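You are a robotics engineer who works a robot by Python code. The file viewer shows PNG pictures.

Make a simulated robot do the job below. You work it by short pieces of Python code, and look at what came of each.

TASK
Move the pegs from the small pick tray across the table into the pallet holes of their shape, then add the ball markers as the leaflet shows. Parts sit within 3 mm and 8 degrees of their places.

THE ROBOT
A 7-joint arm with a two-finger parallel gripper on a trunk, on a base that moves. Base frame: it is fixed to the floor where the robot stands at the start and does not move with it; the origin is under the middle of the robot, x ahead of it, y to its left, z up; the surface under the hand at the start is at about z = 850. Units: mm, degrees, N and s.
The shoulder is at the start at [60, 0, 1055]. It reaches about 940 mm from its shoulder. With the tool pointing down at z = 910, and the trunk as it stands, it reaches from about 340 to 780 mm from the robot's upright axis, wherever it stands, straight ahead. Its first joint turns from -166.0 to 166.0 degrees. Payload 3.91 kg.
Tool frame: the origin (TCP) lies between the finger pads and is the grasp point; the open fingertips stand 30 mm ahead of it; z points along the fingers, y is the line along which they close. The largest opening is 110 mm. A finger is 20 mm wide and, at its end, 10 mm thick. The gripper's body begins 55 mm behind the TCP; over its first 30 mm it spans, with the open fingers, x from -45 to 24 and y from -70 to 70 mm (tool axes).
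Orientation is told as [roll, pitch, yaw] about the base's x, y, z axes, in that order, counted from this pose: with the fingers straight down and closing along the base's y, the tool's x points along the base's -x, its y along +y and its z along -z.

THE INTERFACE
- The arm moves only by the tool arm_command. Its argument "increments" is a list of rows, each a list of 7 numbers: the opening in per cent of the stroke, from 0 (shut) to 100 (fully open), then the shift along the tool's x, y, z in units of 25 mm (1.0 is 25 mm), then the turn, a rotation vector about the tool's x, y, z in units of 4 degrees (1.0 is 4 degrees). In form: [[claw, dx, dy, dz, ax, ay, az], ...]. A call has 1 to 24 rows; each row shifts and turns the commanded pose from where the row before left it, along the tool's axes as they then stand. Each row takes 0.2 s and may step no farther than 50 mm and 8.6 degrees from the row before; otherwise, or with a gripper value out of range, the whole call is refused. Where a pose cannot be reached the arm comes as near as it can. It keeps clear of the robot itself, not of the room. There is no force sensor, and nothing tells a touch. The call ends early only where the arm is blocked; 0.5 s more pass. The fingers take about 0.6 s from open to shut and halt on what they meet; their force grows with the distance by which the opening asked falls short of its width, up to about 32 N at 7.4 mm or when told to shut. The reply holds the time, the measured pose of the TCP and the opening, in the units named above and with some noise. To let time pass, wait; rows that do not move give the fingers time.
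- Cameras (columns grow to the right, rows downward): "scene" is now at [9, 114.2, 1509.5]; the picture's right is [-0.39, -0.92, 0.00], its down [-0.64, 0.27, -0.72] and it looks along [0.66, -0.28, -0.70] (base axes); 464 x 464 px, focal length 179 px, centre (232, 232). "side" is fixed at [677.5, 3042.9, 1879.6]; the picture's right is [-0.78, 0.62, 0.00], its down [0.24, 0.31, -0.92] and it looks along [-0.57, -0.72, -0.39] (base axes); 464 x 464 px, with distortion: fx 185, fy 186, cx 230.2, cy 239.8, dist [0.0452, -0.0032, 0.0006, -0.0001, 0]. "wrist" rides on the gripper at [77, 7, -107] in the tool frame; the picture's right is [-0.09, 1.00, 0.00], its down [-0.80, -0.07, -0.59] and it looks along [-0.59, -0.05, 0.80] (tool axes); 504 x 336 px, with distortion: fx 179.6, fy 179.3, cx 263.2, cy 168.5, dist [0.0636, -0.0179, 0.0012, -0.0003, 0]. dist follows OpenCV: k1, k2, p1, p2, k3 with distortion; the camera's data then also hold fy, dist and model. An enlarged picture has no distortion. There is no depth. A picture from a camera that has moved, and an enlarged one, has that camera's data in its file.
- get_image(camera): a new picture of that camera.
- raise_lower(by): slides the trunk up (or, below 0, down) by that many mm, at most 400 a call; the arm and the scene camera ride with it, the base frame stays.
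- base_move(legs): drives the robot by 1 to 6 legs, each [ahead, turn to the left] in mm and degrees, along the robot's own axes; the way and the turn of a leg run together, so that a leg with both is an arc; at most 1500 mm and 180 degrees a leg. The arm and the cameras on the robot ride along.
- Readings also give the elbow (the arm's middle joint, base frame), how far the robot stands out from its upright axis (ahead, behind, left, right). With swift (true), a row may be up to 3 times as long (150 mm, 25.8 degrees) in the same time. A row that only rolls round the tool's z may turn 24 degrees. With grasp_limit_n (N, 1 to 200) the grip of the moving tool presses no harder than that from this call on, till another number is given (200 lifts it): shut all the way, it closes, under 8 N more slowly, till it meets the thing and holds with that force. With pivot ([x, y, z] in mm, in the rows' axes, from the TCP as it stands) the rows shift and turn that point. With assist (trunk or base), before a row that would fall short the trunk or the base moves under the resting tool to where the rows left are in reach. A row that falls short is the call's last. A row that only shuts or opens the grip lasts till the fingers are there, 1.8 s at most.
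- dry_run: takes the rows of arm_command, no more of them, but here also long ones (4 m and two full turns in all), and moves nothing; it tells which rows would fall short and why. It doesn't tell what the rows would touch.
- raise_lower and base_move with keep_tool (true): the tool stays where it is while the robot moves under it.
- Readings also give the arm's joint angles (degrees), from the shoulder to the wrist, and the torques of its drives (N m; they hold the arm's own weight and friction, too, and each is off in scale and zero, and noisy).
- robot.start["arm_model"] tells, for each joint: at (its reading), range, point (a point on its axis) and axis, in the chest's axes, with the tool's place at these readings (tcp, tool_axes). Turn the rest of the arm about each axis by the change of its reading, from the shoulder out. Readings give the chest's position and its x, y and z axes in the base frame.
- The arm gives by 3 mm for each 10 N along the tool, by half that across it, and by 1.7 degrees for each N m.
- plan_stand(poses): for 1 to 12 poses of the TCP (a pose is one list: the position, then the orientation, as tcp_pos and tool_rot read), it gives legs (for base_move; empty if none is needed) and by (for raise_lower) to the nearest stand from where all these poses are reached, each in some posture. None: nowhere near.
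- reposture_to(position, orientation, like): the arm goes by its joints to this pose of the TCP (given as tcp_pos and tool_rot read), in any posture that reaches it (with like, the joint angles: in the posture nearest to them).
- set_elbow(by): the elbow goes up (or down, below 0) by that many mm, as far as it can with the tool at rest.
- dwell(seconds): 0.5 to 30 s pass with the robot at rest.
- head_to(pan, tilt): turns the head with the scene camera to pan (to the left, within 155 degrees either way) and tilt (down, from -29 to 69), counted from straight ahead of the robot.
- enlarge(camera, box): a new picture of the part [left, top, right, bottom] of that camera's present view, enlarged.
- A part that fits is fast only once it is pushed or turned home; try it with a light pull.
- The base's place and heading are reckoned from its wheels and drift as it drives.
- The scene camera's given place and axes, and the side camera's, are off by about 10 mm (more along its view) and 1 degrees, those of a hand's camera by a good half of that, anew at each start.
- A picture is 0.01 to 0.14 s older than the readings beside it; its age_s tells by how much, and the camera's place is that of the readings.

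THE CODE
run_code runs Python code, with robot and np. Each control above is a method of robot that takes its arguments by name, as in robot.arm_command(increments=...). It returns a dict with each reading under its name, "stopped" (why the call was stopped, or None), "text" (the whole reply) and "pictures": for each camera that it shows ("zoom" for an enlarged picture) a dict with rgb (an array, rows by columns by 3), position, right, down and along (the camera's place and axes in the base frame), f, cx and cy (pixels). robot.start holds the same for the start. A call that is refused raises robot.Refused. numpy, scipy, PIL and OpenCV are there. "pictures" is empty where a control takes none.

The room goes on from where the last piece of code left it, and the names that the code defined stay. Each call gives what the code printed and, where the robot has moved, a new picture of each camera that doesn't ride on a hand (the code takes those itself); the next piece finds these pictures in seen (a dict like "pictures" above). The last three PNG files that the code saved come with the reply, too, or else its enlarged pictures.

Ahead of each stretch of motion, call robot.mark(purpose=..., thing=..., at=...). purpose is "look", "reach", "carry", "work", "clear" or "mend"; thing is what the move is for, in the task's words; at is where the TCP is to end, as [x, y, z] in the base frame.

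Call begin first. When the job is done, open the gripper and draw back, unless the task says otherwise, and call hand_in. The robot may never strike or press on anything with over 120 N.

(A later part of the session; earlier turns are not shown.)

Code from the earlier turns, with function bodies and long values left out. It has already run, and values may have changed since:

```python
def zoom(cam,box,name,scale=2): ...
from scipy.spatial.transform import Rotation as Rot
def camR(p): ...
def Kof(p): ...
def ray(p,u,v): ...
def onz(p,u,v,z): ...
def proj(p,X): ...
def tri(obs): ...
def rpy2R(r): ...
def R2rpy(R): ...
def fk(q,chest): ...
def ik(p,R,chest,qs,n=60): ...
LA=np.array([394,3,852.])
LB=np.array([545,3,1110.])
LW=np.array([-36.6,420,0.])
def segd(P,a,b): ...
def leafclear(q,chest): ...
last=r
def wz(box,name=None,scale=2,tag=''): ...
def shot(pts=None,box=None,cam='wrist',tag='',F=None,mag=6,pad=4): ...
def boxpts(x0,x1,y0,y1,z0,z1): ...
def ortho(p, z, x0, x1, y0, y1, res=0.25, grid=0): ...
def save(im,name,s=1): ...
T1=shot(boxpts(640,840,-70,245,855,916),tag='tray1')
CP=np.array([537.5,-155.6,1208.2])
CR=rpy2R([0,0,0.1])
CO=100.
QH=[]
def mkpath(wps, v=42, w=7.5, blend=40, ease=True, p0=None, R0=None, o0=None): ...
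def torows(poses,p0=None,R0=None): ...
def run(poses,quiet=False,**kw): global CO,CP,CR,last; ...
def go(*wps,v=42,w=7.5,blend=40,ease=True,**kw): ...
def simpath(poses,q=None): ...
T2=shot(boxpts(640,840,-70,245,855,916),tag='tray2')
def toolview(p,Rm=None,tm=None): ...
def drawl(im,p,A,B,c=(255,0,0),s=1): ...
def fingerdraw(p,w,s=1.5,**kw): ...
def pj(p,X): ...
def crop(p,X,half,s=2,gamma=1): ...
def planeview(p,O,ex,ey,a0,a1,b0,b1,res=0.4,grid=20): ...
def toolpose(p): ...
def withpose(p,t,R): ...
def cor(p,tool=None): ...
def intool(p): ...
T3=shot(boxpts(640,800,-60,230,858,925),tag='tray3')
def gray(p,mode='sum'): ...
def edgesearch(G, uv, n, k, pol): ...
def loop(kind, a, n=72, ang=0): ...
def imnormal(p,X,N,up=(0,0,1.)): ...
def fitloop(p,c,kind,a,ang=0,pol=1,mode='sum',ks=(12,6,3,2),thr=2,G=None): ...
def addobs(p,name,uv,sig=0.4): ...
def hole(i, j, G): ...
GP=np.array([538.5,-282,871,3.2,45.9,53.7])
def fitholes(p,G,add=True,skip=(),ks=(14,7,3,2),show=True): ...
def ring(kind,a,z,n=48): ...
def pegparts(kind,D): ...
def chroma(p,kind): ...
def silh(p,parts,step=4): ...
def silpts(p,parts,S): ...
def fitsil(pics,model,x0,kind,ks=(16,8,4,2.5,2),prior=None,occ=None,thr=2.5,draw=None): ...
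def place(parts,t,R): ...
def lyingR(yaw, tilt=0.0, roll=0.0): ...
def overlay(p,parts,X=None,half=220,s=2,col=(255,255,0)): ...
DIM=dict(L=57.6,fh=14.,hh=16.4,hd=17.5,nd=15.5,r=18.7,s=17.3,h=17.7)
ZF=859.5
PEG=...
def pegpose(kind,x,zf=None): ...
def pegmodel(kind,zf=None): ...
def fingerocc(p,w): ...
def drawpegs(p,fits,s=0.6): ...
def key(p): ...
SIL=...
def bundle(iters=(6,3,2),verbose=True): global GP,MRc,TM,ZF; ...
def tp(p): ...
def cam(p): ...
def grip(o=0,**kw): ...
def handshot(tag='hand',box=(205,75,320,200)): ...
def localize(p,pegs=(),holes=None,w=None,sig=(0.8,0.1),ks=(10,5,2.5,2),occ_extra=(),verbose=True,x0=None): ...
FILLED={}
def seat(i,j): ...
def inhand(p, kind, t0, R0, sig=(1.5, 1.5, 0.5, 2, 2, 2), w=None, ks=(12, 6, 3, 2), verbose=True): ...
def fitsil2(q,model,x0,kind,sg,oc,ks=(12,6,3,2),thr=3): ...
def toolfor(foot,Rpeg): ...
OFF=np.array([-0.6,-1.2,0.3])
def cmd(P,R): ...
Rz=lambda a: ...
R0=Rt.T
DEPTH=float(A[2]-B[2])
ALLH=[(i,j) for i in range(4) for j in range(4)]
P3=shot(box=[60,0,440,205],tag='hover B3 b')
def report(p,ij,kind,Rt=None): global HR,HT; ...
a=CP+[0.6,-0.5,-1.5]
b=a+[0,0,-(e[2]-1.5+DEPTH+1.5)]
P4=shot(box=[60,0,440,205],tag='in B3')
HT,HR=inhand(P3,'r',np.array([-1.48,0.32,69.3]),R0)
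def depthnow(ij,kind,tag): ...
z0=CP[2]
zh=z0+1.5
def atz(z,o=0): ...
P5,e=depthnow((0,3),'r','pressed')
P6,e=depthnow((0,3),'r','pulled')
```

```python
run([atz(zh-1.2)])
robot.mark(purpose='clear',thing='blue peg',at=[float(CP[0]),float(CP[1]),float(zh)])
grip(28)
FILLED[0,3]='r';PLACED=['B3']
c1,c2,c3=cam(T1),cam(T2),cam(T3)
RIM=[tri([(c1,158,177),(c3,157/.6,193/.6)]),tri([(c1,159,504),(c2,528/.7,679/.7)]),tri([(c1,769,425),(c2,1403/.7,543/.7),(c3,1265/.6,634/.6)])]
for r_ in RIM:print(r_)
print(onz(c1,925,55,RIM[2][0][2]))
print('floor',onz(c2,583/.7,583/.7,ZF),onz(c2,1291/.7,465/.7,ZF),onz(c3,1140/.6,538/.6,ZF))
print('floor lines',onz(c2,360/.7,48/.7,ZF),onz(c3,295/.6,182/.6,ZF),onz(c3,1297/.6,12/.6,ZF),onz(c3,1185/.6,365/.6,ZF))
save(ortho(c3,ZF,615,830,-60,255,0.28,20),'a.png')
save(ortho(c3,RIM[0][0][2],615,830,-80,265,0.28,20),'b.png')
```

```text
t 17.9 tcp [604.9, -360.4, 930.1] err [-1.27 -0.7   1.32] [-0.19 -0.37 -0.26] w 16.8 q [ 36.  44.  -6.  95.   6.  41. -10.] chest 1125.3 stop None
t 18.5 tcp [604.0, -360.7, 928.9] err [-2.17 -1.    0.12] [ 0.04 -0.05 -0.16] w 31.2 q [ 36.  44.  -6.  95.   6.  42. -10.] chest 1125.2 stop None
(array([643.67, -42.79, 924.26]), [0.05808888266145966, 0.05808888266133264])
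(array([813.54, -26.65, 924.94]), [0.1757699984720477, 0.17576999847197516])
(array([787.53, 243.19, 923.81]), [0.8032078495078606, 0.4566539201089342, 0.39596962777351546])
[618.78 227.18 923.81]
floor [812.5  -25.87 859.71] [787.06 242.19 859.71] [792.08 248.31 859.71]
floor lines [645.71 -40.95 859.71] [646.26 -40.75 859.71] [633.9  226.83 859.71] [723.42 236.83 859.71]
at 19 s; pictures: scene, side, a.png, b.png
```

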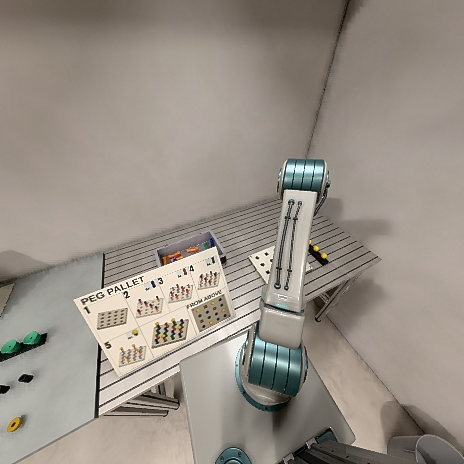

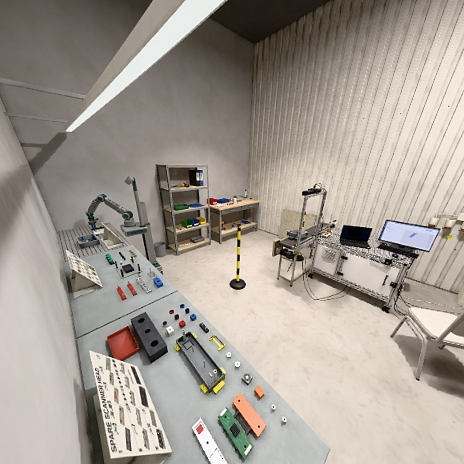

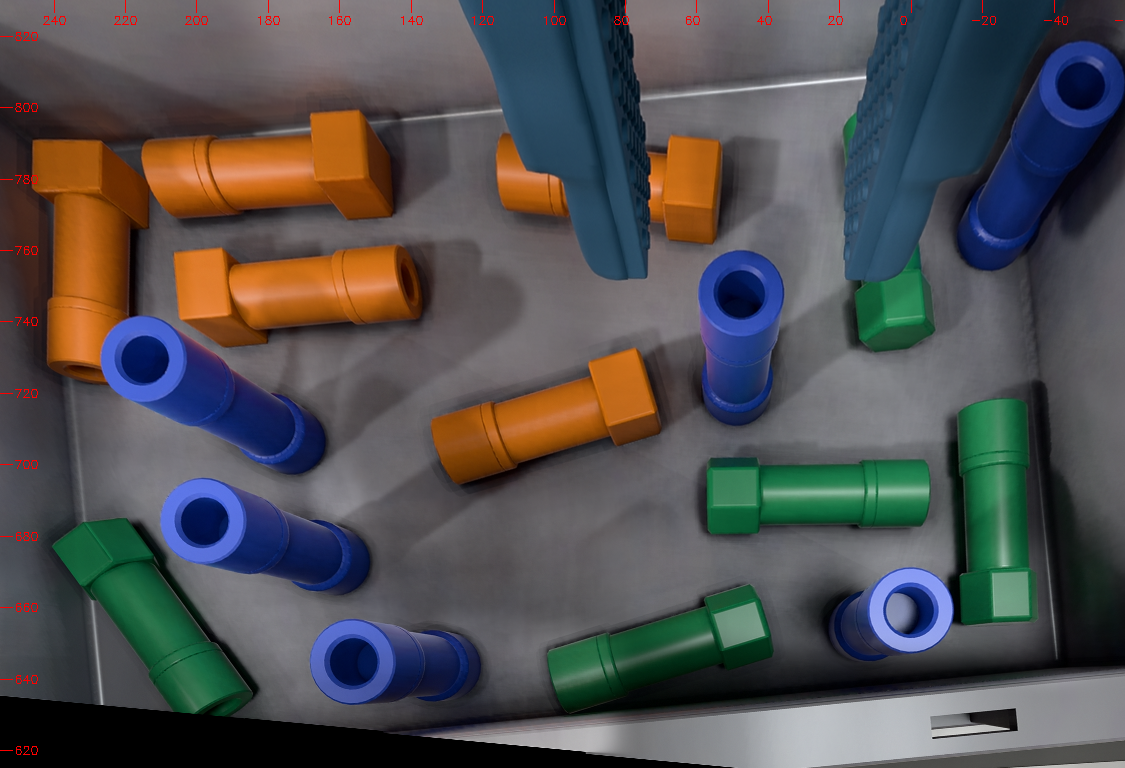

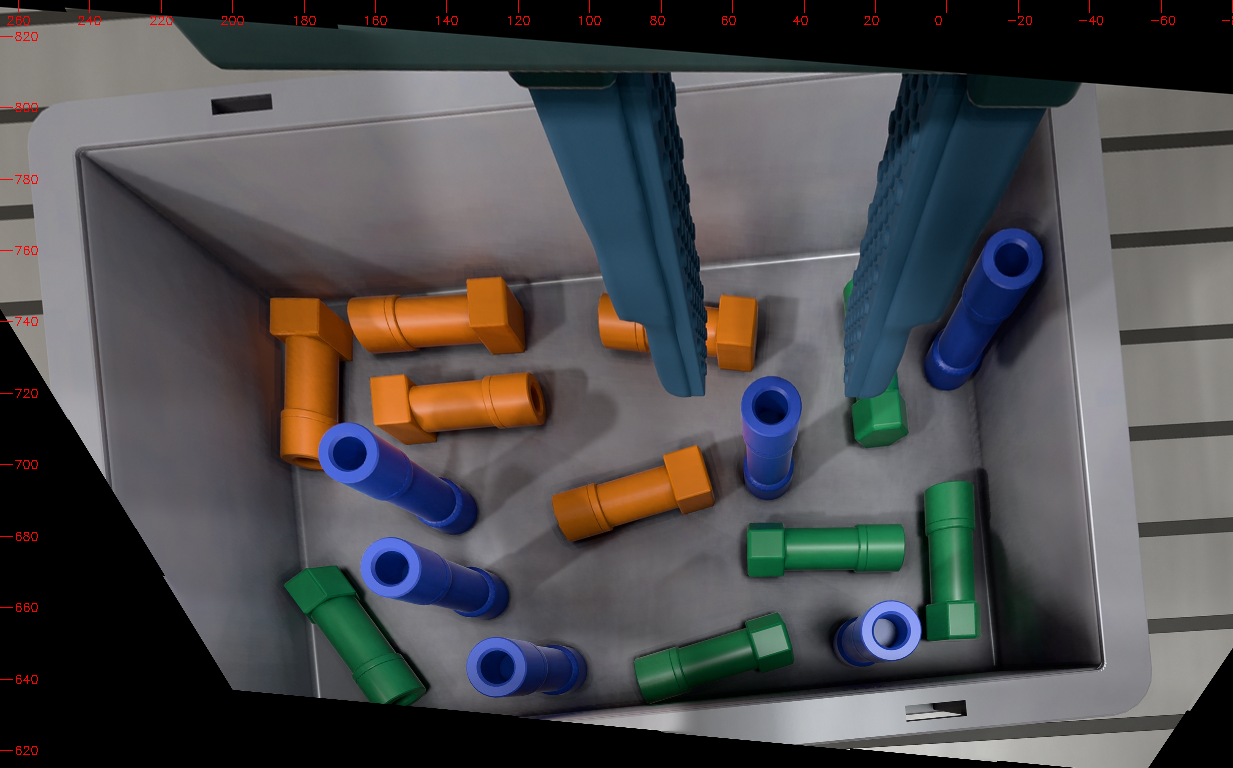

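```python
def boxsurf(x0,x1,y0,y1,z0,z1,s):
    g=[np.linspace(a,b,max(2,int(np.ceil(abs(b-a)/s))+1)) for a,b in((x0,x1),(y0,y1),(z0,z1))]
    I=np.stack(np.meshgrid(*[np.arange(len(a)) for a in g],indexing='ij'),-1).reshape(-1,3)
    m=np.any((I==0)|(I==np.array([len(a)-1 for a in g])),1);I=I[m]
    return np.c_[g[0][I[:,0]],g[1][I[:,1]],g[2][I[:,2]]]
def cylsurf(r,z0,z1,s):
    t=np.linspace(0,2*np.pi,int(2*np.pi*r/s),endpoint=False);return np.vstack([np.c_[r*np.cos(t),r*np.sin(t),0*t+z] for z in np.linspace(z0,z1,int(abs(z1-z0)/s)+2)])
_s=np.random.default_rng(0).normal(size=(300,3));_s/=np.linalg.norm(_s,axis=1)[:,None]
BODY=np.vstack([boxsurf(-24,24,-64,64,-100,-55,6),boxsurf(-45,-24,-30,30,-102,-58,6),cylsurf(37,-170,-100,9),_s*55+[0,0,-205],boxsurf(72,104,-14,20,-142,-105,8),boxsurf(30,75,-8,12,-134,-121,8)])
FING=np.vstack([boxsurf(-10,10,0,10,8,30,2.5),boxsurf(-10,10,0,15,-42,8,4),boxsurf(-12,12,0,17,-55,-42,6)])
def fingerpts(w): 
    a=FING+[0,w/2,0];return np.vstack([a,a*[1,-1,1]])
def sdbox(X,c,R,h):
    d=np.abs((X-c)@R)-h;return np.linalg.norm(np.maximum(d,0),axis=1)+np.minimum(d.max(1),0)
def sdcyl(X,t,a,r,z0,z1):
    d=X-t;z=d@a;rad=np.linalg.norm(d-z[:,None]*a,axis=1)-r;h=np.abs(z-(z0+z1)/2)-(z1-z0)/2
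    return np.hypot(np.maximum(rad,0),np.maximum(h,0))+np.minimum(np.maximum(rad,h),0)
TRO=np.array([643.6,-42.7,0]);TRA=5.42;ZR=924.4;TU,TV=170.3,271.
def tray2w(u,v,z): return TRO+Rz(TRA)@[u,v,z]
def w2tray(X): return Rz(TRA).T@(np.array([X[0],X[1],0])-TRO)
LN=np.cross(LB-LA,LW);LN/=np.linalg.norm(LN)
def obstacles(skip=()):
    O={};Rt=Rz(TRA);zc=(850+ZR)/2;hz=(ZR-850)/2
    for n,u,v,hu,hv in(('near wall',-7.5,TV/2,7.5,TV/2+15),('far wall',TU+7.5,TV/2,7.5,TV/2+15),('right wall',TU/2,-7.5,TU/2+15,7.5),('left wall',TU/2,TV+7.5,TU/2+15,7.5)):
        O[n]=lambda X,c=tray2w(u,v,zc),h=np.array([hu,hv,hz]):sdbox(X,c,Rt,h)
    O['floor']=lambda X:sdbox(X,tray2w(TU/2,TV/2,ZF-10),Rt,np.array([TU/2,TV/2,10]))
    O['table']=lambda X:X[:,2]-852
    O['pallet']=lambda X:sdbox(X,np.array([GP[0],GP[1],GP[2]+1.3-15]),Rz(GP[3]),np.array([98,118,15]))
    O['rack']=lambda X:sdbox(X,np.array([543,-463,880]),Rz(GP[3]),np.array([102,16,35]))
    e1=(LB-LA)/np.linalg.norm(LB-LA);e2=LW/np.linalg.norm(LW);e1=np.cross(e2,LN);e1*=np.sign(e1[2]);Rl=np.array([e1,e2,LN]).T
    O['leaflet']=lambda X:sdbox(X,(LA+LB)/2+LW/2,Rl,np.array([153,216,4]))
    O['leaflet stand']=lambda X:sdbox(X,np.array([490,210,945]),Rz(5),np.array([45,150,95]))
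    def pegob(t,R,k):
        a=R[:,2];rf={'r':9.4,'s':None,'h':10.2}[k]
        def f(X):
            ft=sdbox(X,t+a*6.8,R,np.array([8.85,8.85,6.8])) if k=='s' else sdcyl(X,t,a,rf,0,13.6)
            return np.minimum(np.minimum(ft,sdcyl(X,t,a,7.8,0,57.5)),sdcyl(X,t,a,8.9,40.8,57.5))
        return f
    for n,(k,*x) in PEG.items():
        if n not in PLACED and n not in skip:O[n]=pegob(*pegpose(k,x),k)
    for ij,k in FILLED.items():
        if ij not in skip:O[ij]=pegob(*seat(*ij),k)
    for ij in BALLED:
        if ('ball',ij) not in skip:O['ball',ij]=lambda X,c=seat(*ij)[0]:sdcyl(X,c,np.array([0,0,1.]),13,57,57.5+38)
    return {k:v for k,v in O.items() if k not in skip}
BALLED=[]
def clear(P,R,w,O,held=None,top=3):
    F=fingerpts(w)@R.T+P;B=BODY@R.T+P;out=[]
    for n,f in O.items():
        out.append((round(float(f(F).min()),1),'finger',n));out.append((round(float(f(B).min()),1),'body',n))
        if held is not None:out.append((round(float(f(held@R.T+P).min()),1),'peg',n))
    out.sort(key=lambda a:a[0]);return out[:top]
def pathclear(poses,O,w=None,held=None,skipfirst=0):
    worst={};pp=(CP,CR,CO)
    for k,(P,R,o) in enumerate(poses):
        for t in (0.5,1):
            if k<skipfirst:continue
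            Pm=pp[0]+(P-pp[0])*t+OFF;Rm=pp[1]@Rot.from_rotvec(Rot.from_matrix(pp[1].T@R).as_rotvec()*t).as_matrix()
            for d,part,n in clear(Pm,Rm,o*1.1 if w is None else w,O,held,6):
                if d<worst.get((part,n),(1e9,))[0]:worst[part,n]=(d,k)
        pp=(P,R,o)
    print('path clearance',sorted([(v,k) for k,v in worst.items()],key=lambda a:a[0])[:6])
def Rtool(yaw,tilt=0,roll=0):
    # tilt>0: wrist leans to the camera's side (camera down); roll>0: wrist leans to tool +y
    return rpy2R([0,0,yaw])@Rot.from_euler('YX',[-tilt,roll],degrees=True).as_matrix()
print(Rtool(0,20)[:,2],Rtool(0,0,20)[:,2])
for n in PEG: print(n,w2tray(PEG[n][1:])[:2],round(PEG[n][3]-TRA,1))
def bluegrasp(n,yaw,tilt=0,dx=0):
    R=Rtool(yaw,tilt);c=np.array([*PEG[n][1:3],ZF+DIM['L']-9]);return c-R@[dx,0,21],R
for n,opts in dict(B2=[(-84.6,0,3),(-84.6,-8,2),(95.4,8,-2)],B4=[(20,0,0),(0,0,0)],B5=[(0,0,0),(0,-10,0)],B1=[(5.4,0,2),(5.4,-12,0),(5.4,-15,2)],B6=[(5.4,-12,0),(5.4,-15,2)]).items():
    for o in opts:
        P,R=bluegrasp(n,*o);O=obstacles(skip=[n]);print(n,o,clear(P,R,29,O,top=2),clear(P+[0,0,80],R,17,O,top=1))
```

```text
[ 0.34  0.   -0.94] [ 0.   -0.34 -0.94]
B1 [15.87 55.18] -5.4
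B2 [121.17   9.25] -5.4
B3 [84.73 84.05] -5.4
B4 [ 82.85 208.83] -5.4
B5 [ 48.21 199.64] -5.4
B6 [ 16.19 171.55] -5.4
O1 [ 84.22 107.34] 101.0
O2 [135.26  84.35] 78.9
O3 [119.78 226.46] -90.2
O4 [151.61 174.45] 88.7
O5 [160.26 250.67] 173.7
G1 [54.68 94.77] -94.4
G2 [13.25 19.75] -3.3
G3 [92.36 40.  ] 0.3
G4 [20.24 82.94] 101.6
G5 [ 58.82 260.03] -149.0
B2 (-84.6, 0, 3) [(-3.8, 'finger', 'right wall'), (19.6, 'finger', 'far wall')] [(54.9, 'finger', 'right wall')]
B2 (-84.6, -8, 2) [(-4.4, 'finger', 'right wall'), (19.6, 'finger', 'far wall')] [(53.3, 'finger', 'right wall')]
B2 (95.4, 8, -2) [(-4.4, 'finger', 'right wall'), (19.6, 'finger', 'far wall')] [(53.3, 'finger', 'right wall')]
B4 (20, 0, 0) [(20.6, 'finger', 'B5'), (28.3, 'finger', 'O3')] [(64.6, 'body', 'leaflet')]
B4 (0, 0, 0) [(14.8, 'finger', 'B5'), (27.2, 'finger', 'O3')] [(63.8, 'finger', 'B5')]
B5 (0, 0, 0) [(11.1, 'finger', 'B6'), (14.8, 'finger', 'B4')] [(31.0, 'body', 'leaflet')]
B5 (0, -10, 0) [(10.1, 'finger', 'B6'), (12.9, 'finger', 'B4')] [(57.5, 'body', 'leaflet')]
B1 (5.4, 0, 2) [(7.9, 'finger', 'near wall'), (20.7, 'finger', 'G4')] [(3.8, 'body', 'leaflet')]
B1 (5.4, -12, 0) [(4.2, 'finger', 'near wall'), (19.1, 'finger', 'G4')] [(36.2, 'body', 'leaflet')]
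B1 (5.4, -15, 2) [(5.8, 'finger', 'near wall'), (18.4, 'finger', 'G4')] [(45.9, 'body', 'leaflet')]
B6 (5.4, -12, 0) [(4.5, 'finger', 'near wall'), (10.8, 'finger', 'B5')] [(35.7, 'body', 'leaflet')]
B6 (5.4, -15, 2) [(6.1, 'finger', 'near wall'), (8.2, 'finger', 'B5')] [(45.4, 'body', 'leaflet')]
at 19 s; pictures: none, as the robot has not moved
```

```python
OFF=np.array([-0.7,-1.1,0.2]);OFFR=Rot.from_rotvec(np.radians([-0.1,0.0,-0.25])).as_matrix()
def slerp(A,B,t): return A@Rot.from_rotvec(Rot.from_matrix(A.T@B).as_rotvec()*t).as_matrix()
def traypegs(skip=()): return [n for n in PEG if n not in PLACED and n not in skip]
def visible(p,names):
    q=cor(p);out=[]
    for n in names:
        X=np.vstack(pegmodel(PEG[n][0])(PEG[n][1:]));c=(X-q['position'])@camR(q)
        if c[:,2].min()<40:continue
        uv=pj(q,X.mean(0))
        if not(0<uv[0]<p['rgb'].shape[1] and 0<uv[1]<p['rgb'].shape[0]):continue
        m=X.mean(0);t=(ZR-m[2])/(q['position'][2]-m[2]);u,v,_=w2tray(m+(q['position']-m)*t)
        if t>1 or (0<u<TU and 0<v<TV):out.append(n)
    return out
def trayshot(tag,skip=(),box=(70,0,450,205),**kw):
    p=shot(box=list(box),tag=tag);ns=visible(p,traypegs(skip));print('seen',ns)
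    if ns:localize(p,pegs=ns,**kw)
    return p
def refit(p,n,update=True,ks=(12,6,3,2)):
    k=PEG[n][0];chroma(p,k);x0=np.array(PEG[n][1:],float);P,R=tp(p);p['tool']=(P,R)
    x,g,m=fitsil2(cam(p),pegmodel(k),x0,k,np.array([5,5,5.]),fingerocc(p,last['gripper_width']),ks)
    print('refit',n,x-x0,g,m)
    if update and g>0.4:PEG[n][1:]=list(x)
def showtray(p,name='a.png',s=0.55): save(drawpegs(cam(p),{n:pegmodel(PEG[n][0])(PEG[n][1:]) for n in visible(p,traypegs())},s),name)
Pg,Rg=cmd(*bluegrasp('B2',-84.6,0,-4.2))
path=mkpath([(CP+[0,0,55],None,28),([Pg[0]-25,Pg[1]-70,1000],slerp(CR,Rg,0.85),26),(Pg+[0,0,55],Rg,26),(Pg+[0,0,36],Rg,26)],blend=30)
simpath(path);pathclear(path,obstacles());print(len(path))
robot.mark(purpose='reach',thing='blue peg',at=list(map(float,Pg)))
run(path)
T=trayshot('hover B2');refit(T,'B2');showtray(T)
```

```text
sim: leaflet clearance [180. 125. 158. 137.] ikerr 0.0 q end [ -9.  44. -17.  89.  15.  49.  72.] limit margin [128.  74. 130.  49. 149.  64. 100.]
path clearance [((6.5, 0), ('finger', (0, 3))), ((11.4, 11), ('finger', 'right wall')), ((18.8, 11), ('finger', 'B2')), ((27.1, 11), ('finger', 'far wall')), ((36.5, 0), ('finger', 'pallet')), ((54.8, 0), ('finger', 'rack'))]
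12
t 21.5 tcp [763.9, -17.6, 965.3] err [ 0.25 -0.84  0.25] [0.19 0.13 0.05] w 29.2 q [ -8.  44. -15.  88.  14.  49.  72.] chest 1125.6 stop None
seen ['B1', 'B2', 'G1', 'G2', 'G3', 'G4']
localize [-1.04 -0.62  0.22 -0.05  0.09  0.04] n 747 inl 0.68 med 0.68 | tool-cmd [-0.33 -2.08  1.21] [ 0.04  0.15 -0.01]
refit B2 [-0.08  0.09  0.  ] 0.56 0.44
at 22 s; pictures: scene, side, a.png
```

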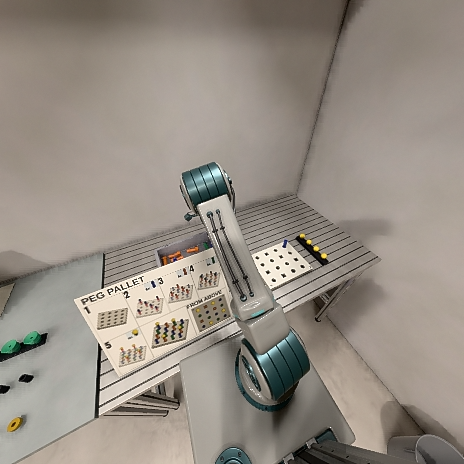

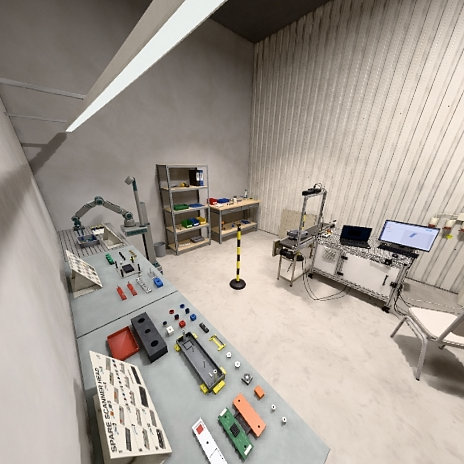

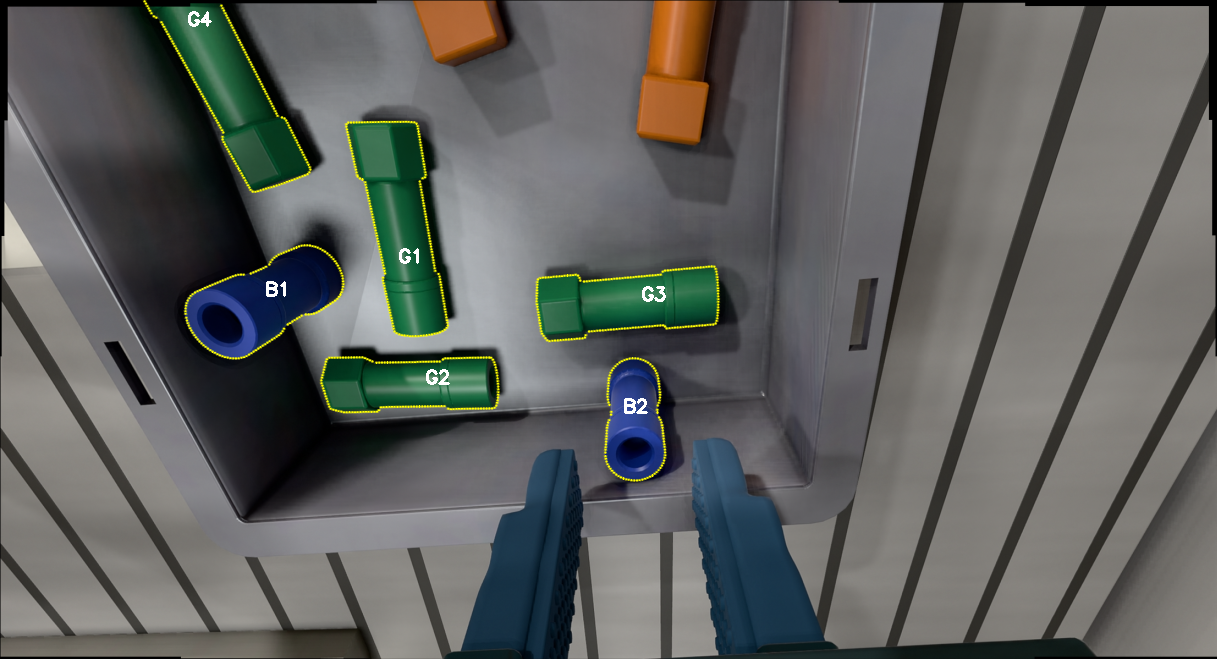

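```python
SIL.append((T,29,['B1','B2','G1','G2','G3','G4']))
def gripped(n,tag=None):
    global HT,HR
    p=trayshot('grip '+n,skip=[n],box=(90,0,430,205),occ_extra=[]);Pt,Rt=tp(p);k=PEG[n][0];t,R=pegpose(k,PEG[n][1:])
    HT,HR=inhand(p,k,Rt.T@(t-Pt),Rt.T@R)
    save(overlay(intool(p),place(pegparts(k,DIM),HT,HR),half=200,s=1.6),'a.png');return p
def heldpts(k): return np.vstack(place(pegparts(k,DIM),HT,HR))
def blueplace(ij,yaw,h=5.0):
    # hand pose that holds the peg upright over the hole, the hand's heading at yaw
    R=Rz(0)@HR.T;x=R[:,1];cur=np.degrees(np.arctan2(-x[0],x[1]))
    return toolfor(hole(*ij,GP)+[0,0,h],Rz(yaw-cur))
def carry(n,ij,Ph,Rh,lift=(0,0,92),via=None,zc=1010,blend=25,dry=False,up=55):
    k=PEG[n][0];Pg,Rg=cmd(Ph,Rh)
    wps=[(CP+lift,None,0)]+[(v,slerp(CR,Rg,t),0) for v,t in (via or [])]+[(Pg+[0,0,up],Rg,0),(Pg,Rg,0)]
    path=mkpath(wps,blend=blend);simpath(path);O=obstacles(skip=[n]);pathclear(path[:-1],O,w=17,held=heldpts(k),skipfirst=2);print(len(path))
    if dry:return path
    robot.mark(purpose='carry',thing={'r':'blue peg','s':'orange peg','h':'green peg'}[k],at=list(map(float,Pg-[0,0,16])))
    run(path);PLACED.append(n)
def hover(ij,k):
    p=shot(box=[60,0,440,205],tag='hover %s'%(ij,));out=report(p,ij,k)
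    q=cam(p);Pt,Rt=tp(p);im=overlay(q,place(pegparts(k,DIM),Pt+Rt@HT,Rt@HR),X=hole(*ij,GP)+[0,0,20],half=260,s=1.6);save(im,'b.png');return (p,)+out
Pt,Rt=tp(T);Pw,Rw=bluegrasp('B2',-84.6,0,-4.2)
go((Pw-(0.7*(Pt-CP)+0.3*OFF),None,26),v=20);grip(0)
G_=gripped('B2')
Ph,Rh=blueplace((0,0),-45)
carry('B2',(0,0),Ph,Rh,lift=(0,4,92))
p,e,Rp,_=hover((0,0),'r')
```

```text
t 22.5 tcp [763.2, -16.9, 927.8] err [-0.12 -0.91 -0.55] [ 0.1   0.02 -0.05] w 29.2 q [ -8.  48. -14.  89.  15.  45.  72.] chest 1125.6 stop None
t 23.1 tcp [763.2, -16.8, 927.8] err [-0.12 -0.81 -0.55] [ 0.1   0.02 -0.05] w 16.8 q [ -8.  48. -14.  89.  15.  45.  72.] chest 1125.6 stop None
seen ['B1', 'G1', 'G2', 'G3', 'G4']
localize [-1.26 -0.63  0.44 -0.18 -0.11  0.04] n 766 inl 0.63 med 0.7 | tool-cmd [-0.81 -1.71 -0.22] [-0.12 -0.04  0.08]
inhand d [ 0.45 -0.5   0.06  0.71  0.79  0.33] 0.5 0.34 foot [-4.16  0.07 68.35] axis [ -1.41   1.32 -99.98]
sim: leaflet clearance [174. 117. 115.  72.] ikerr 0.0 q end [ 20.  32.  -7. 117.   9.  30.  11.] limit margin [144.  72. 131.  30. 149.  61.  99.]
path clearance [((9.7, 2), ('peg', 'right wall')), ((23.6, 9), ('peg', 'pallet')), ((44.2, 9), ('peg', 'table')), ((44.7, 2), ('peg', 'far wall')), ((48.2, 2), ('finger', 'right wall')), ((54.7, 5), ('peg', 'near wall'))]
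11
t 25.7 tcp [590.2, -199.3, 942.8] err [-2.69 -2.96 -1.52] [ 0.15  0.05 -0.14] w 16.8 q [ 21.  32.  -7. 117.   9.  30.  10.] chest 1125.6 stop None
localize [-0.06  0.46 -0.3   0.08 -0.04  0.09] n 606 inl 0.91 med 0.24 | tool-cmd [-2.25 -2.83 -1.21] [ 0.12 -0.07 -0.16]
inhand d [-0.88  0.63 -0.25 -1.12 -1.23 -0.37] 0.8 0.27 foot [-4.48  0.19 68.59] axis [   0.74   -0.63 -100.  ]
foot - hole [-1.14 -1.61  3.35] lean deg [-1.73 -0.14] yaw 35.86
at 26 s; pictures: scene, side, a.png, b.png
```

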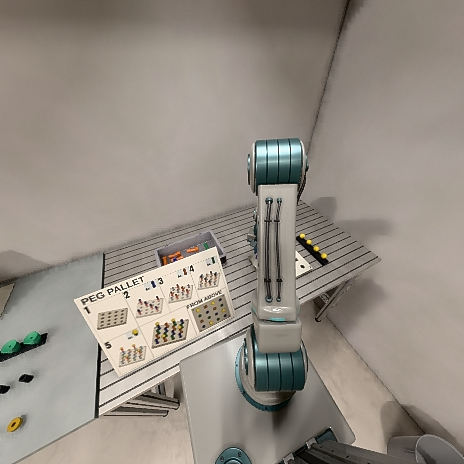

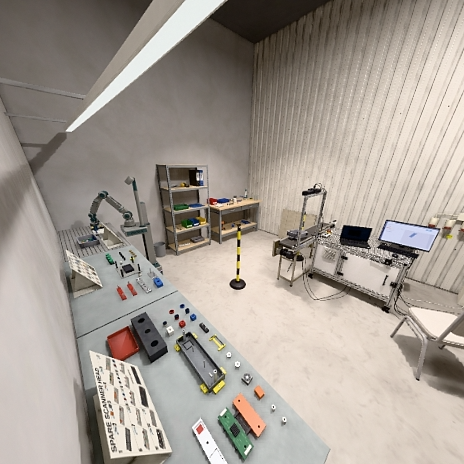

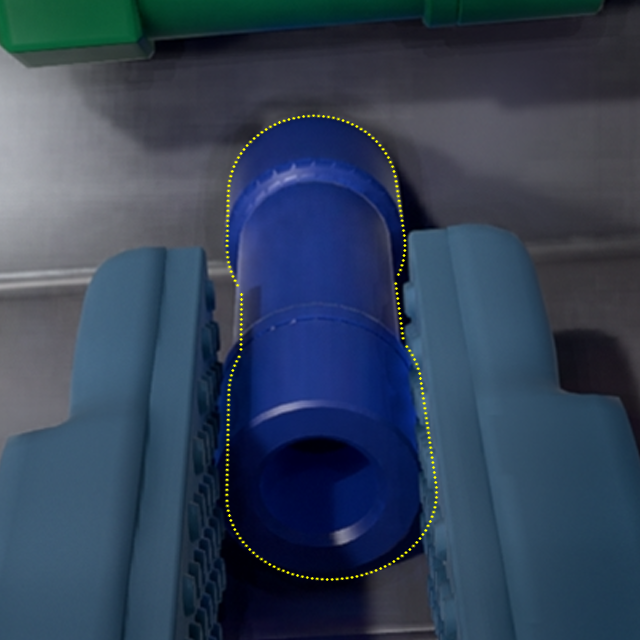

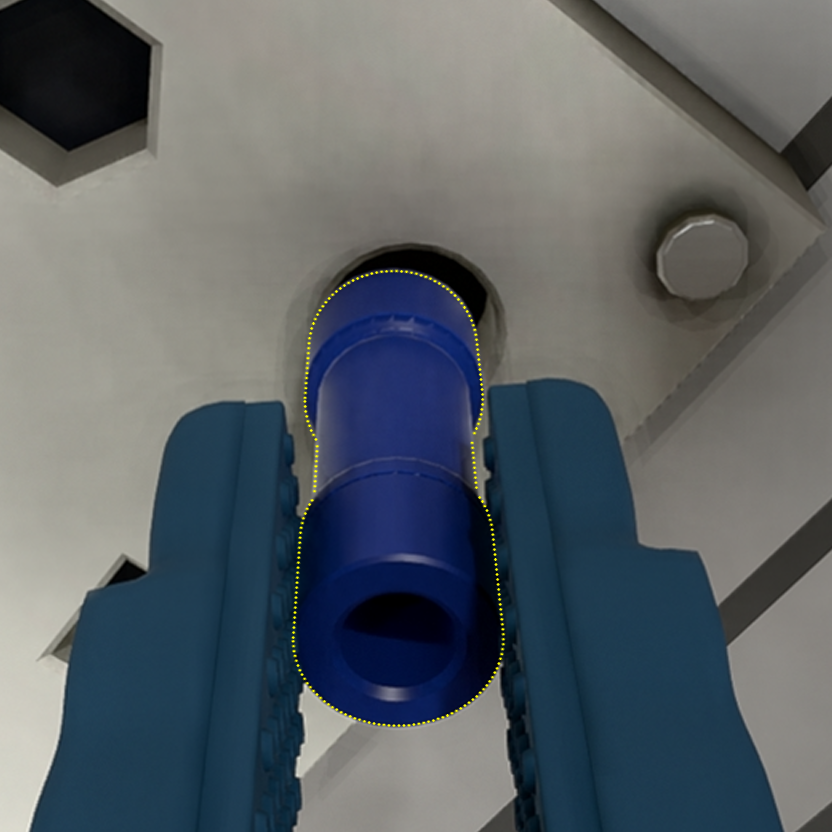

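```python
p2,e,Rp,_=hover((0,0),'r')
print(key(p),key(p2))
for h in QH: print(h['cp'],np.array(h['r']['tcp_pos'])-h['cp'],h['r']['time_s'])
```

```text
localize [-0.06  0.46 -0.3   0.08 -0.04  0.09] n 606 inl 0.92 med 0.24 | tool-cmd [-2.25 -2.84 -1.21] [ 0.12 -0.07 -0.16]
inhand d [-0.01 -0.06 -0.08  0.03 -0.01 -0.3 ] 0.82 0.32 foot [-4.52  0.19 68.67] axis [   0.69   -0.65 -100.  ]
foot - hole [-1.12 -1.64  3.27] lean deg [-1.72 -0.17] yaw 35.56
(np.float64(538.6), np.float64(-140.5), np.float64(1049.5)) (np.float64(538.6), np.float64(-140.5), np.float64(1049.5))
[ 757.   85. 1020.] [ 1.3  0.6 -0.4] 5.5
[719.86  50.96 972.  ] [-0.46 -1.06  0.  ] 6.5
[720.32  51.11 928.35] [-1.22 -0.61  0.95] 7.6
[720.32  51.11 928.35] [-1.22 -0.61  0.95] 8.1
[ 607.37 -362.38  951.23] [ 0.23 -1.82 -0.83] 11.5
[ 605.57 -359.2   944.31] [-0.77 -0.3  -0.81] 12.1
[ 606.17 -359.7   928.48] [-0.17 -1.7   0.42] 13.4
[ 606.17 -359.7   924.48] [-0.27 -1.6   4.32] 13.8
[ 606.17 -359.7   931.68] [-1.17 -2.3   0.12] 14.6
[ 606.17 -359.7   921.48] [-1.57 -2.3   6.72] 16.5
[ 606.17 -359.7   930.98] [-0.27 -1.7   0.12] 17.4
[ 606.17 -359.7   928.78] [-1.27 -0.7   1.32] 17.9
[ 606.17 -359.7   928.78] [-2.17 -1.    0.12] 18.5
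[763.65 -16.76 965.05] [ 0.25 -0.84  0.25] 21.5
[763.32 -15.99 928.35] [-0.12 -0.91 -0.55] 22.5
[763.32 -15.99 928.35] [-0.12 -0.81 -0.55] 23.1
[ 592.89 -196.34  944.32] [-2.69 -2.96 -1.52] 25.7
at 26 s; pictures: b.png
```

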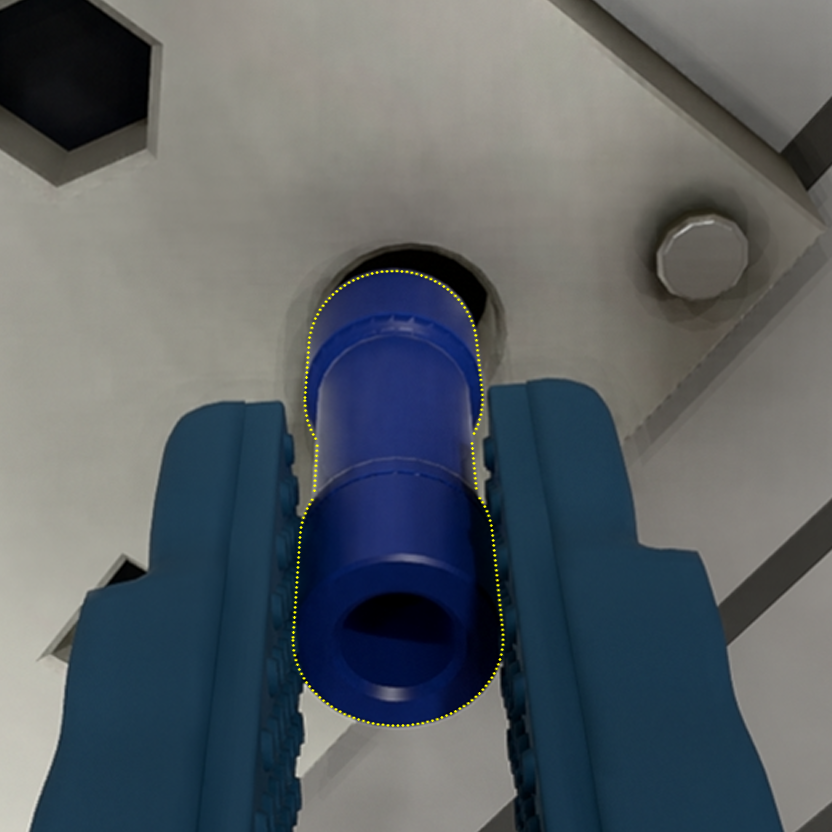

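```python
OFFP=np.array([-1.1,-0.9,0.1])
def aligned(p,ij,k,h):
    # true tool pose that puts the held peg upright on the hole's axis, foot h above the hole's edge
    Pt,Rt=tp(p);Rp=Rt@HR;a=Rp[:,2];ax=np.cross(a,[0,0,1.]);dR=Rot.from_rotvec(ax/max(1e-9,np.linalg.norm(ax))*np.arccos(np.clip(a[2],-1,1))).as_matrix();Rp=dR@Rp
    if k!='r':
        per={'s':90,'h':60}[k];yaw=np.degrees(np.arctan2(Rp[1,0],Rp[0,0]))-GP[3]-(90 if k=='h' else 0);Rp=Rz(-((yaw+per/2)%per-per/2))@Rp
    return toolfor(hole(*ij,GP)+[0,0,h],Rp)
def aligncmd(p,ij,k,h,wt=0.4):
    Pw,Rw=aligned(p,ij,k,h);Pt,Rt=tp(p);return Pw-(wt*(Pt-CP)+(1-wt)*OFFP),(Rt@CR.T).T@Rw
Pa,Ra=aligncmd(p2,(0,0),'r',2.5);print(Pa-CP)
run([(Pa,Ra,0)])
p,e,Rp,_=hover((0,0),'r')
```

```text
[ 2.49  0.68 -1.46]
t 26.2 tcp [594.5, -196.3, 941.0] err [-0.88 -0.64 -1.86] [ 0.03  0.03 -0.14] w 16.8 q [ 19.  33.  -8. 116.   8.  32.  12.] chest 1125.6 stop None
localize [ 0.82  0.8   0.36  0.07 -0.03  0.04] n 605 inl 0.94 med 0.24 | tool-cmd [-1.81 -1.47 -0.8 ] [-0.05 -0.02 -0.18]
inhand d [ 0.   -0.05 -0.08  0.69 -0.02 -0.08] 0.85 0.27 foot [-3.98  0.27 68.75] axis [  -0.51   -0.81 -100.  ]
foot - hole [-0.64  0.43  2.05] lean deg [ 0.47 -0.38] yaw 35.44
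at 26 s; pictures: scene, side, b.png
```

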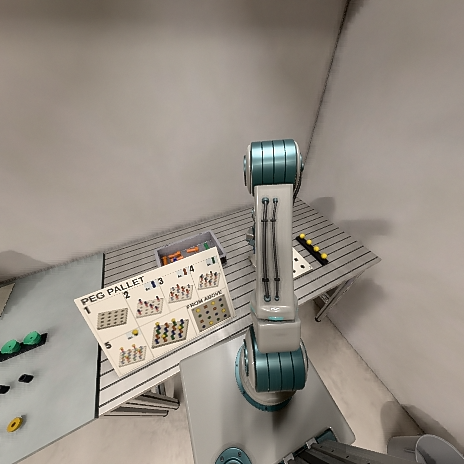

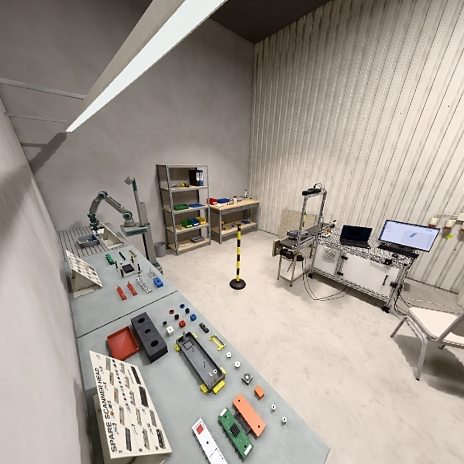

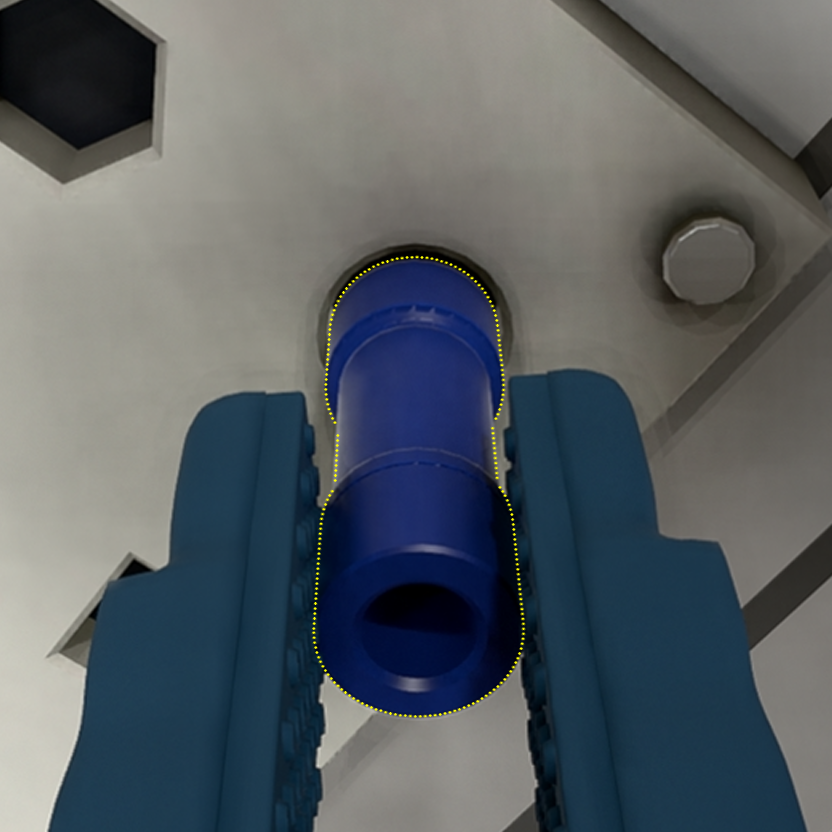

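```python
DEPTH=10.7
def insert(e,dxy=(0,0),over=1.5,R=None,first=None):
    R=CR if R is None else R
    a=CP+[dxy[0],dxy[1],0];D=e[2]+DEPTH+over;ts=[0.15,0.4,0.7,1]
    run([(a-[0,0,D*t],R,0) for t in ts])
def release(ij,k,o=26):
    robot.mark(purpose='clear',thing={'r':'blue peg','s':'orange peg','h':'green peg'}[k],at=list(map(float,CP)))
    grip(o);FILLED[ij]=k
insert(e,(0.3,-0.2))
p,e=depthnow((0,0),'r','in');save(crop(cam(p),hole(0,0,GP),130,2.5),'b.png')
if e[2]<-10:release((0,0),'r')
```

```text
t 27.5 tcp [594.3, -197.2, 928.5] err [-1.38 -1.34 -0.11] [-0.11 -0.12 -0.14] w 16.8 q [ 19.  34.  -8. 116.   8.  30.  12.] chest 1125.6 stop None
localize [-0.02  0.61  0.66  0.06 -0.05  0.03] n 562 inl 0.9 med 0.26 | tool-cmd [-1.76 -1.79  0.36] [-0.08 -0.04 -0.21]
in foot - hole (if not slipped) [ -0.26  -0.12 -11.03] [-0.13, -16.81, -0.32, -5.18, -0.05, 0.07, 0.02]
t 28.0 tcp [594.3, -197.0, 928.4] err [-1.38 -1.14 -0.21] [-0.11 -0.12 -0.14] w 28.7 q [ 19.  34.  -8. 116.   8.  30.  12.] chest 1125.6 stop None
at 28 s; pictures: scene, side, b.png
```

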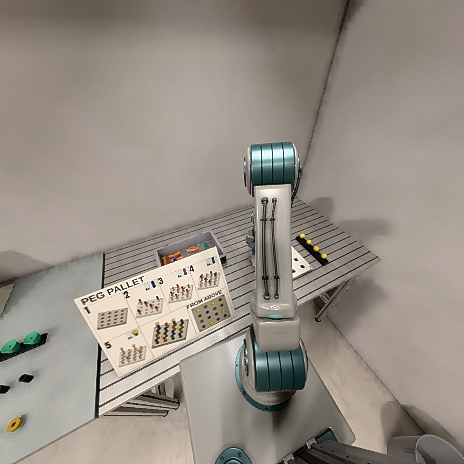

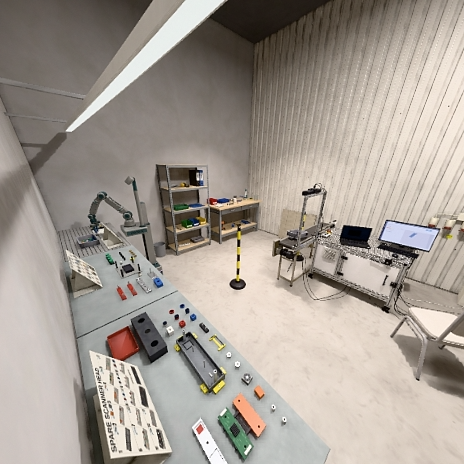

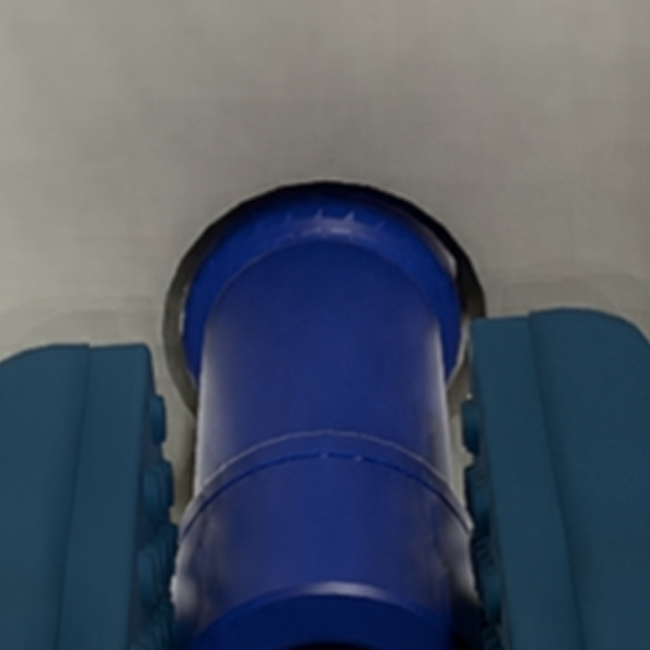

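```python
def mkpath(wps,v=42,w=7.5,blend=40,ease=True,p0=None,R0=None,o0=None,tail=(0.55,0.28,0.1)):
    P=[np.array(CP if p0 is None else p0,float)];Rs=[CR if R0 is None else R0];O=[CO if o0 is None else o0]
    for p,R,o in wps:
        P.append(P[-1] if p is None else np.array(p,float));Rs.append(Rs[-1] if R is None else R);O.append(O[-1] if o is None else o)
    n=len(P)-1
    rv=[Rot.from_matrix(Rs[i].T@Rs[i+1]).as_rotvec() for i in range(n)]
    L=[max(np.linalg.norm(P[i+1]-P[i])/v,np.degrees(np.linalg.norm(rv[i]))/w,1e-3) for i in range(n)]
    S=np.r_[0,np.cumsum(L)]
    def lin(s):
        i=min(n-1,max(0,np.searchsorted(S,s,side='right')-1));t=(s-S[i])/L[i]
        return P[i]+(P[i+1]-P[i])*t,Rs[i]@Rot.from_rotvec(rv[i]*t).as_matrix(),O[i]+(O[i+1]-O[i])*t
    def at(s):
        for i in range(1,n):
            b=min(blend/v,L[i-1]*0.45,L[i]*0.45)
            if abs(s-S[i])<b:
                t=(s-S[i]+b)/(2*b);A=lin(S[i]-b);B=lin(S[i]+b)
                return (1-t)**2*A[0]+2*t*(1-t)*P[i]+t*t*B[0],slerp(slerp(A[1],Rs[i],t),slerp(Rs[i],B[1],t),t),lin(s)[2]
        return lin(s)
    T=S[-1]
    if ease and T>2.0: wt=np.r_[0.5,np.ones(int(np.ceil(T-0.5-sum(tail)))),tail]
    elif ease and T>1.0:
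        N=int(np.ceil(T+1.0));wt=np.ones(N);wt[0]=wt[-1]=0.5
    else: wt=np.ones(max(int(np.ceil(T-1e-6)),1))
    ss=np.cumsum(wt)/wt.sum()*T
    return [at(min(s,T)) for s in ss]
def centred(t,R):
    # the pads centre the head and turn the axis into their plane
    hc=t+R[:,2]*(DIM['L']-9);a=R[:,2].copy();a[1]=0.008*a[2];a/=np.linalg.norm(a);ax=np.cross(R[:,2],a)
    R=Rot.from_rotvec(ax).as_matrix()@R;hc[1]=-0.1;return hc-R[:,2]*(DIM['L']-9),R
def gripped(n,sig=(0.3,0.3,0.3,0.3,0.3,0.5),loc=True):
    global HT,HR
    p=trayshot('grip '+n,skip=[n],box=(90,0,430,205)) if loc else shot(box=[170,0,360,205],tag='grip '+n)
    Pt,Rt=tp(p);k=PEG[n][0];t,R=pegpose(k,PEG[n][1:]);t,R=Rt.T@(t-Pt),Rt.T@R;print('prior foot',t,'head',t+R[:,2]*48.5)
    HT,HR=inhand(p,k,*centred(t,R),sig=sig,ks=(6,3,2) if k=='r' else (14,7,3,2))
    save(overlay(intool(p),place(pegparts(k,DIM),HT,HR),half=200 if k=='r' else 300,s=1.6 if k=='r' else 1.3),'a.png');return p
def reach(n,Pw,Rw,o=26,via=(),up=(0,0,55),down=(0,0,60),stop=0,dry=False,blend=30,thing=None):
    Pg,Rg=cmd(Pw,Rw);down=np.array(down,float);end=Pg+down/np.linalg.norm(down)*stop
    path=mkpath([(CP+up,None,CO)]+[(v,slerp(CR,Rg,t),o) for v,t in via]+[(Pg+down,Rg,o),(end,Rg,o)],blend=blend)
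    simpath(path);pathclear(path,obstacles());print(len(path))
    if dry:return path
    robot.mark(purpose='reach',thing=thing or {'r':'blue peg','s':'orange peg','h':'green peg'}[PEG[n][0]],at=list(map(float,Pg)));run(path)
OFF=np.array([-0.8,-1.2,0.2]);OFFR=Rot.from_rotvec(np.radians([-0.05,0.0,-0.18])).as_matrix()
Pw,Rw=bluegrasp('B4',10)
reach('B4',Pw,Rw,via=[([690,-90,1000],0.4)],down=(0,0,65));grip(0)
G_=gripped('B4')
Ph,Rh=blueplace((1,1),-20,6)
carry('B4',(1,1),Ph,Rh,lift=(0,0,85),via=[([690,-90,1018],0.6)],up=60)
p,e,Rp,_=hover((1,1),'r')
```

```text
sim: leaflet clearance [185.  91.  97.  52.] ikerr 0.0 q end [-15.  44.   6.  96.  -6.  41.  13.] limit margin [146.  74. 138.  31. 156.  68. 159.]
path clearance [((4.4, 0), ('finger', (0, 0))), ((5.4, 13), ('finger', 'B4')), ((17.6, 13), ('finger', 'B5')), ((29.1, 15), ('finger', 'O3')), ((29.5, 15), ('finger', 'O1')), ((31.8, 15), ('finger', 'O5'))]
16
t 31.7 tcp [708.1, 172.3, 929.2] err [ 0.94 -1.92  0.15] [0.13 0.13 0.02] w 28.7 q [-14.  44.   6.  96.  -5.  41.  12.] chest 1125.6 stop None
t 32.2 tcp [708.2, 172.5, 929.0] err [ 1.04 -1.72 -0.05] [0.13 0.13 0.02] w 17.0 q [-14.  44.   6.  96.  -5.  41.  12.] chest 1125.6 stop None
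seen ['B5', 'B6', 'O1', 'O2', 'O3', 'O4', 'O5', 'G1', 'G3', 'G4', 'G5']
localize [ 0.75 -1.43  0.48 -0.01  0.01  0.06] n 1214 inl 0.74 med 0.56 | tool-cmd [ 0.84 -2.64 -0.12] [ 0.15  0.08 -0.05]
prior foot [ 1.32  1.45 69.22] head [ 1.35  1.63 20.72]
inhand d [ 0.05  0.02 -0.1   0.43 -0.31 -0.  ] 0.59 0.34 foot [ 0.95  0.61 69.31] axis [  0.73  -1.44 -99.99]
sim: leaflet clearance [194. 101.  96.  52.] ikerr 0.0 q end [ 30.  32.  -5. 117.   3.  32. -18.] limit margin [134.  76. 141.  30. 159.  65. 154.]
path clearance [((8.7, 16), ('peg', 'pallet')), ((21.1, 2), ('peg', 'B5')), ((22.4, 12), ('peg', (0, 0))), ((23.7, 7), ('peg', 'right wall')), ((29.3, 16), ('peg', 'table')), ((37.9, 6), ('peg', 'B1'))]
18
t 36.3 tcp [554.0, -257.5, 946.3] err [-2.29 -1.66 -0.05] [ 0.09  0.04 -0.27] w 17.0 q [ 30.  32.  -5. 117.   4.  32. -18.] chest 1125.6 stop None
localize [ 0.41  0.19  0.44 -0.04 -0.06  0.1 ] n 506 inl 0.95 med 0.2 | tool-cmd [-1.8  -0.69  0.72] [ 0.03 -0.02 -0.19]
inhand d [ 0.04 -0.01 -0.15 -0.02 -0.13 -0.12] 0.83 0.26 foot [ 0.8   0.56 69.46] axis [  0.95  -1.37 -99.99]
foot - hole [-0.85  0.51  6.37] lean deg [-0.13 -0.  ] yaw -33.73
at 36 s; pictures: scene, side, a.png, b.png
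```

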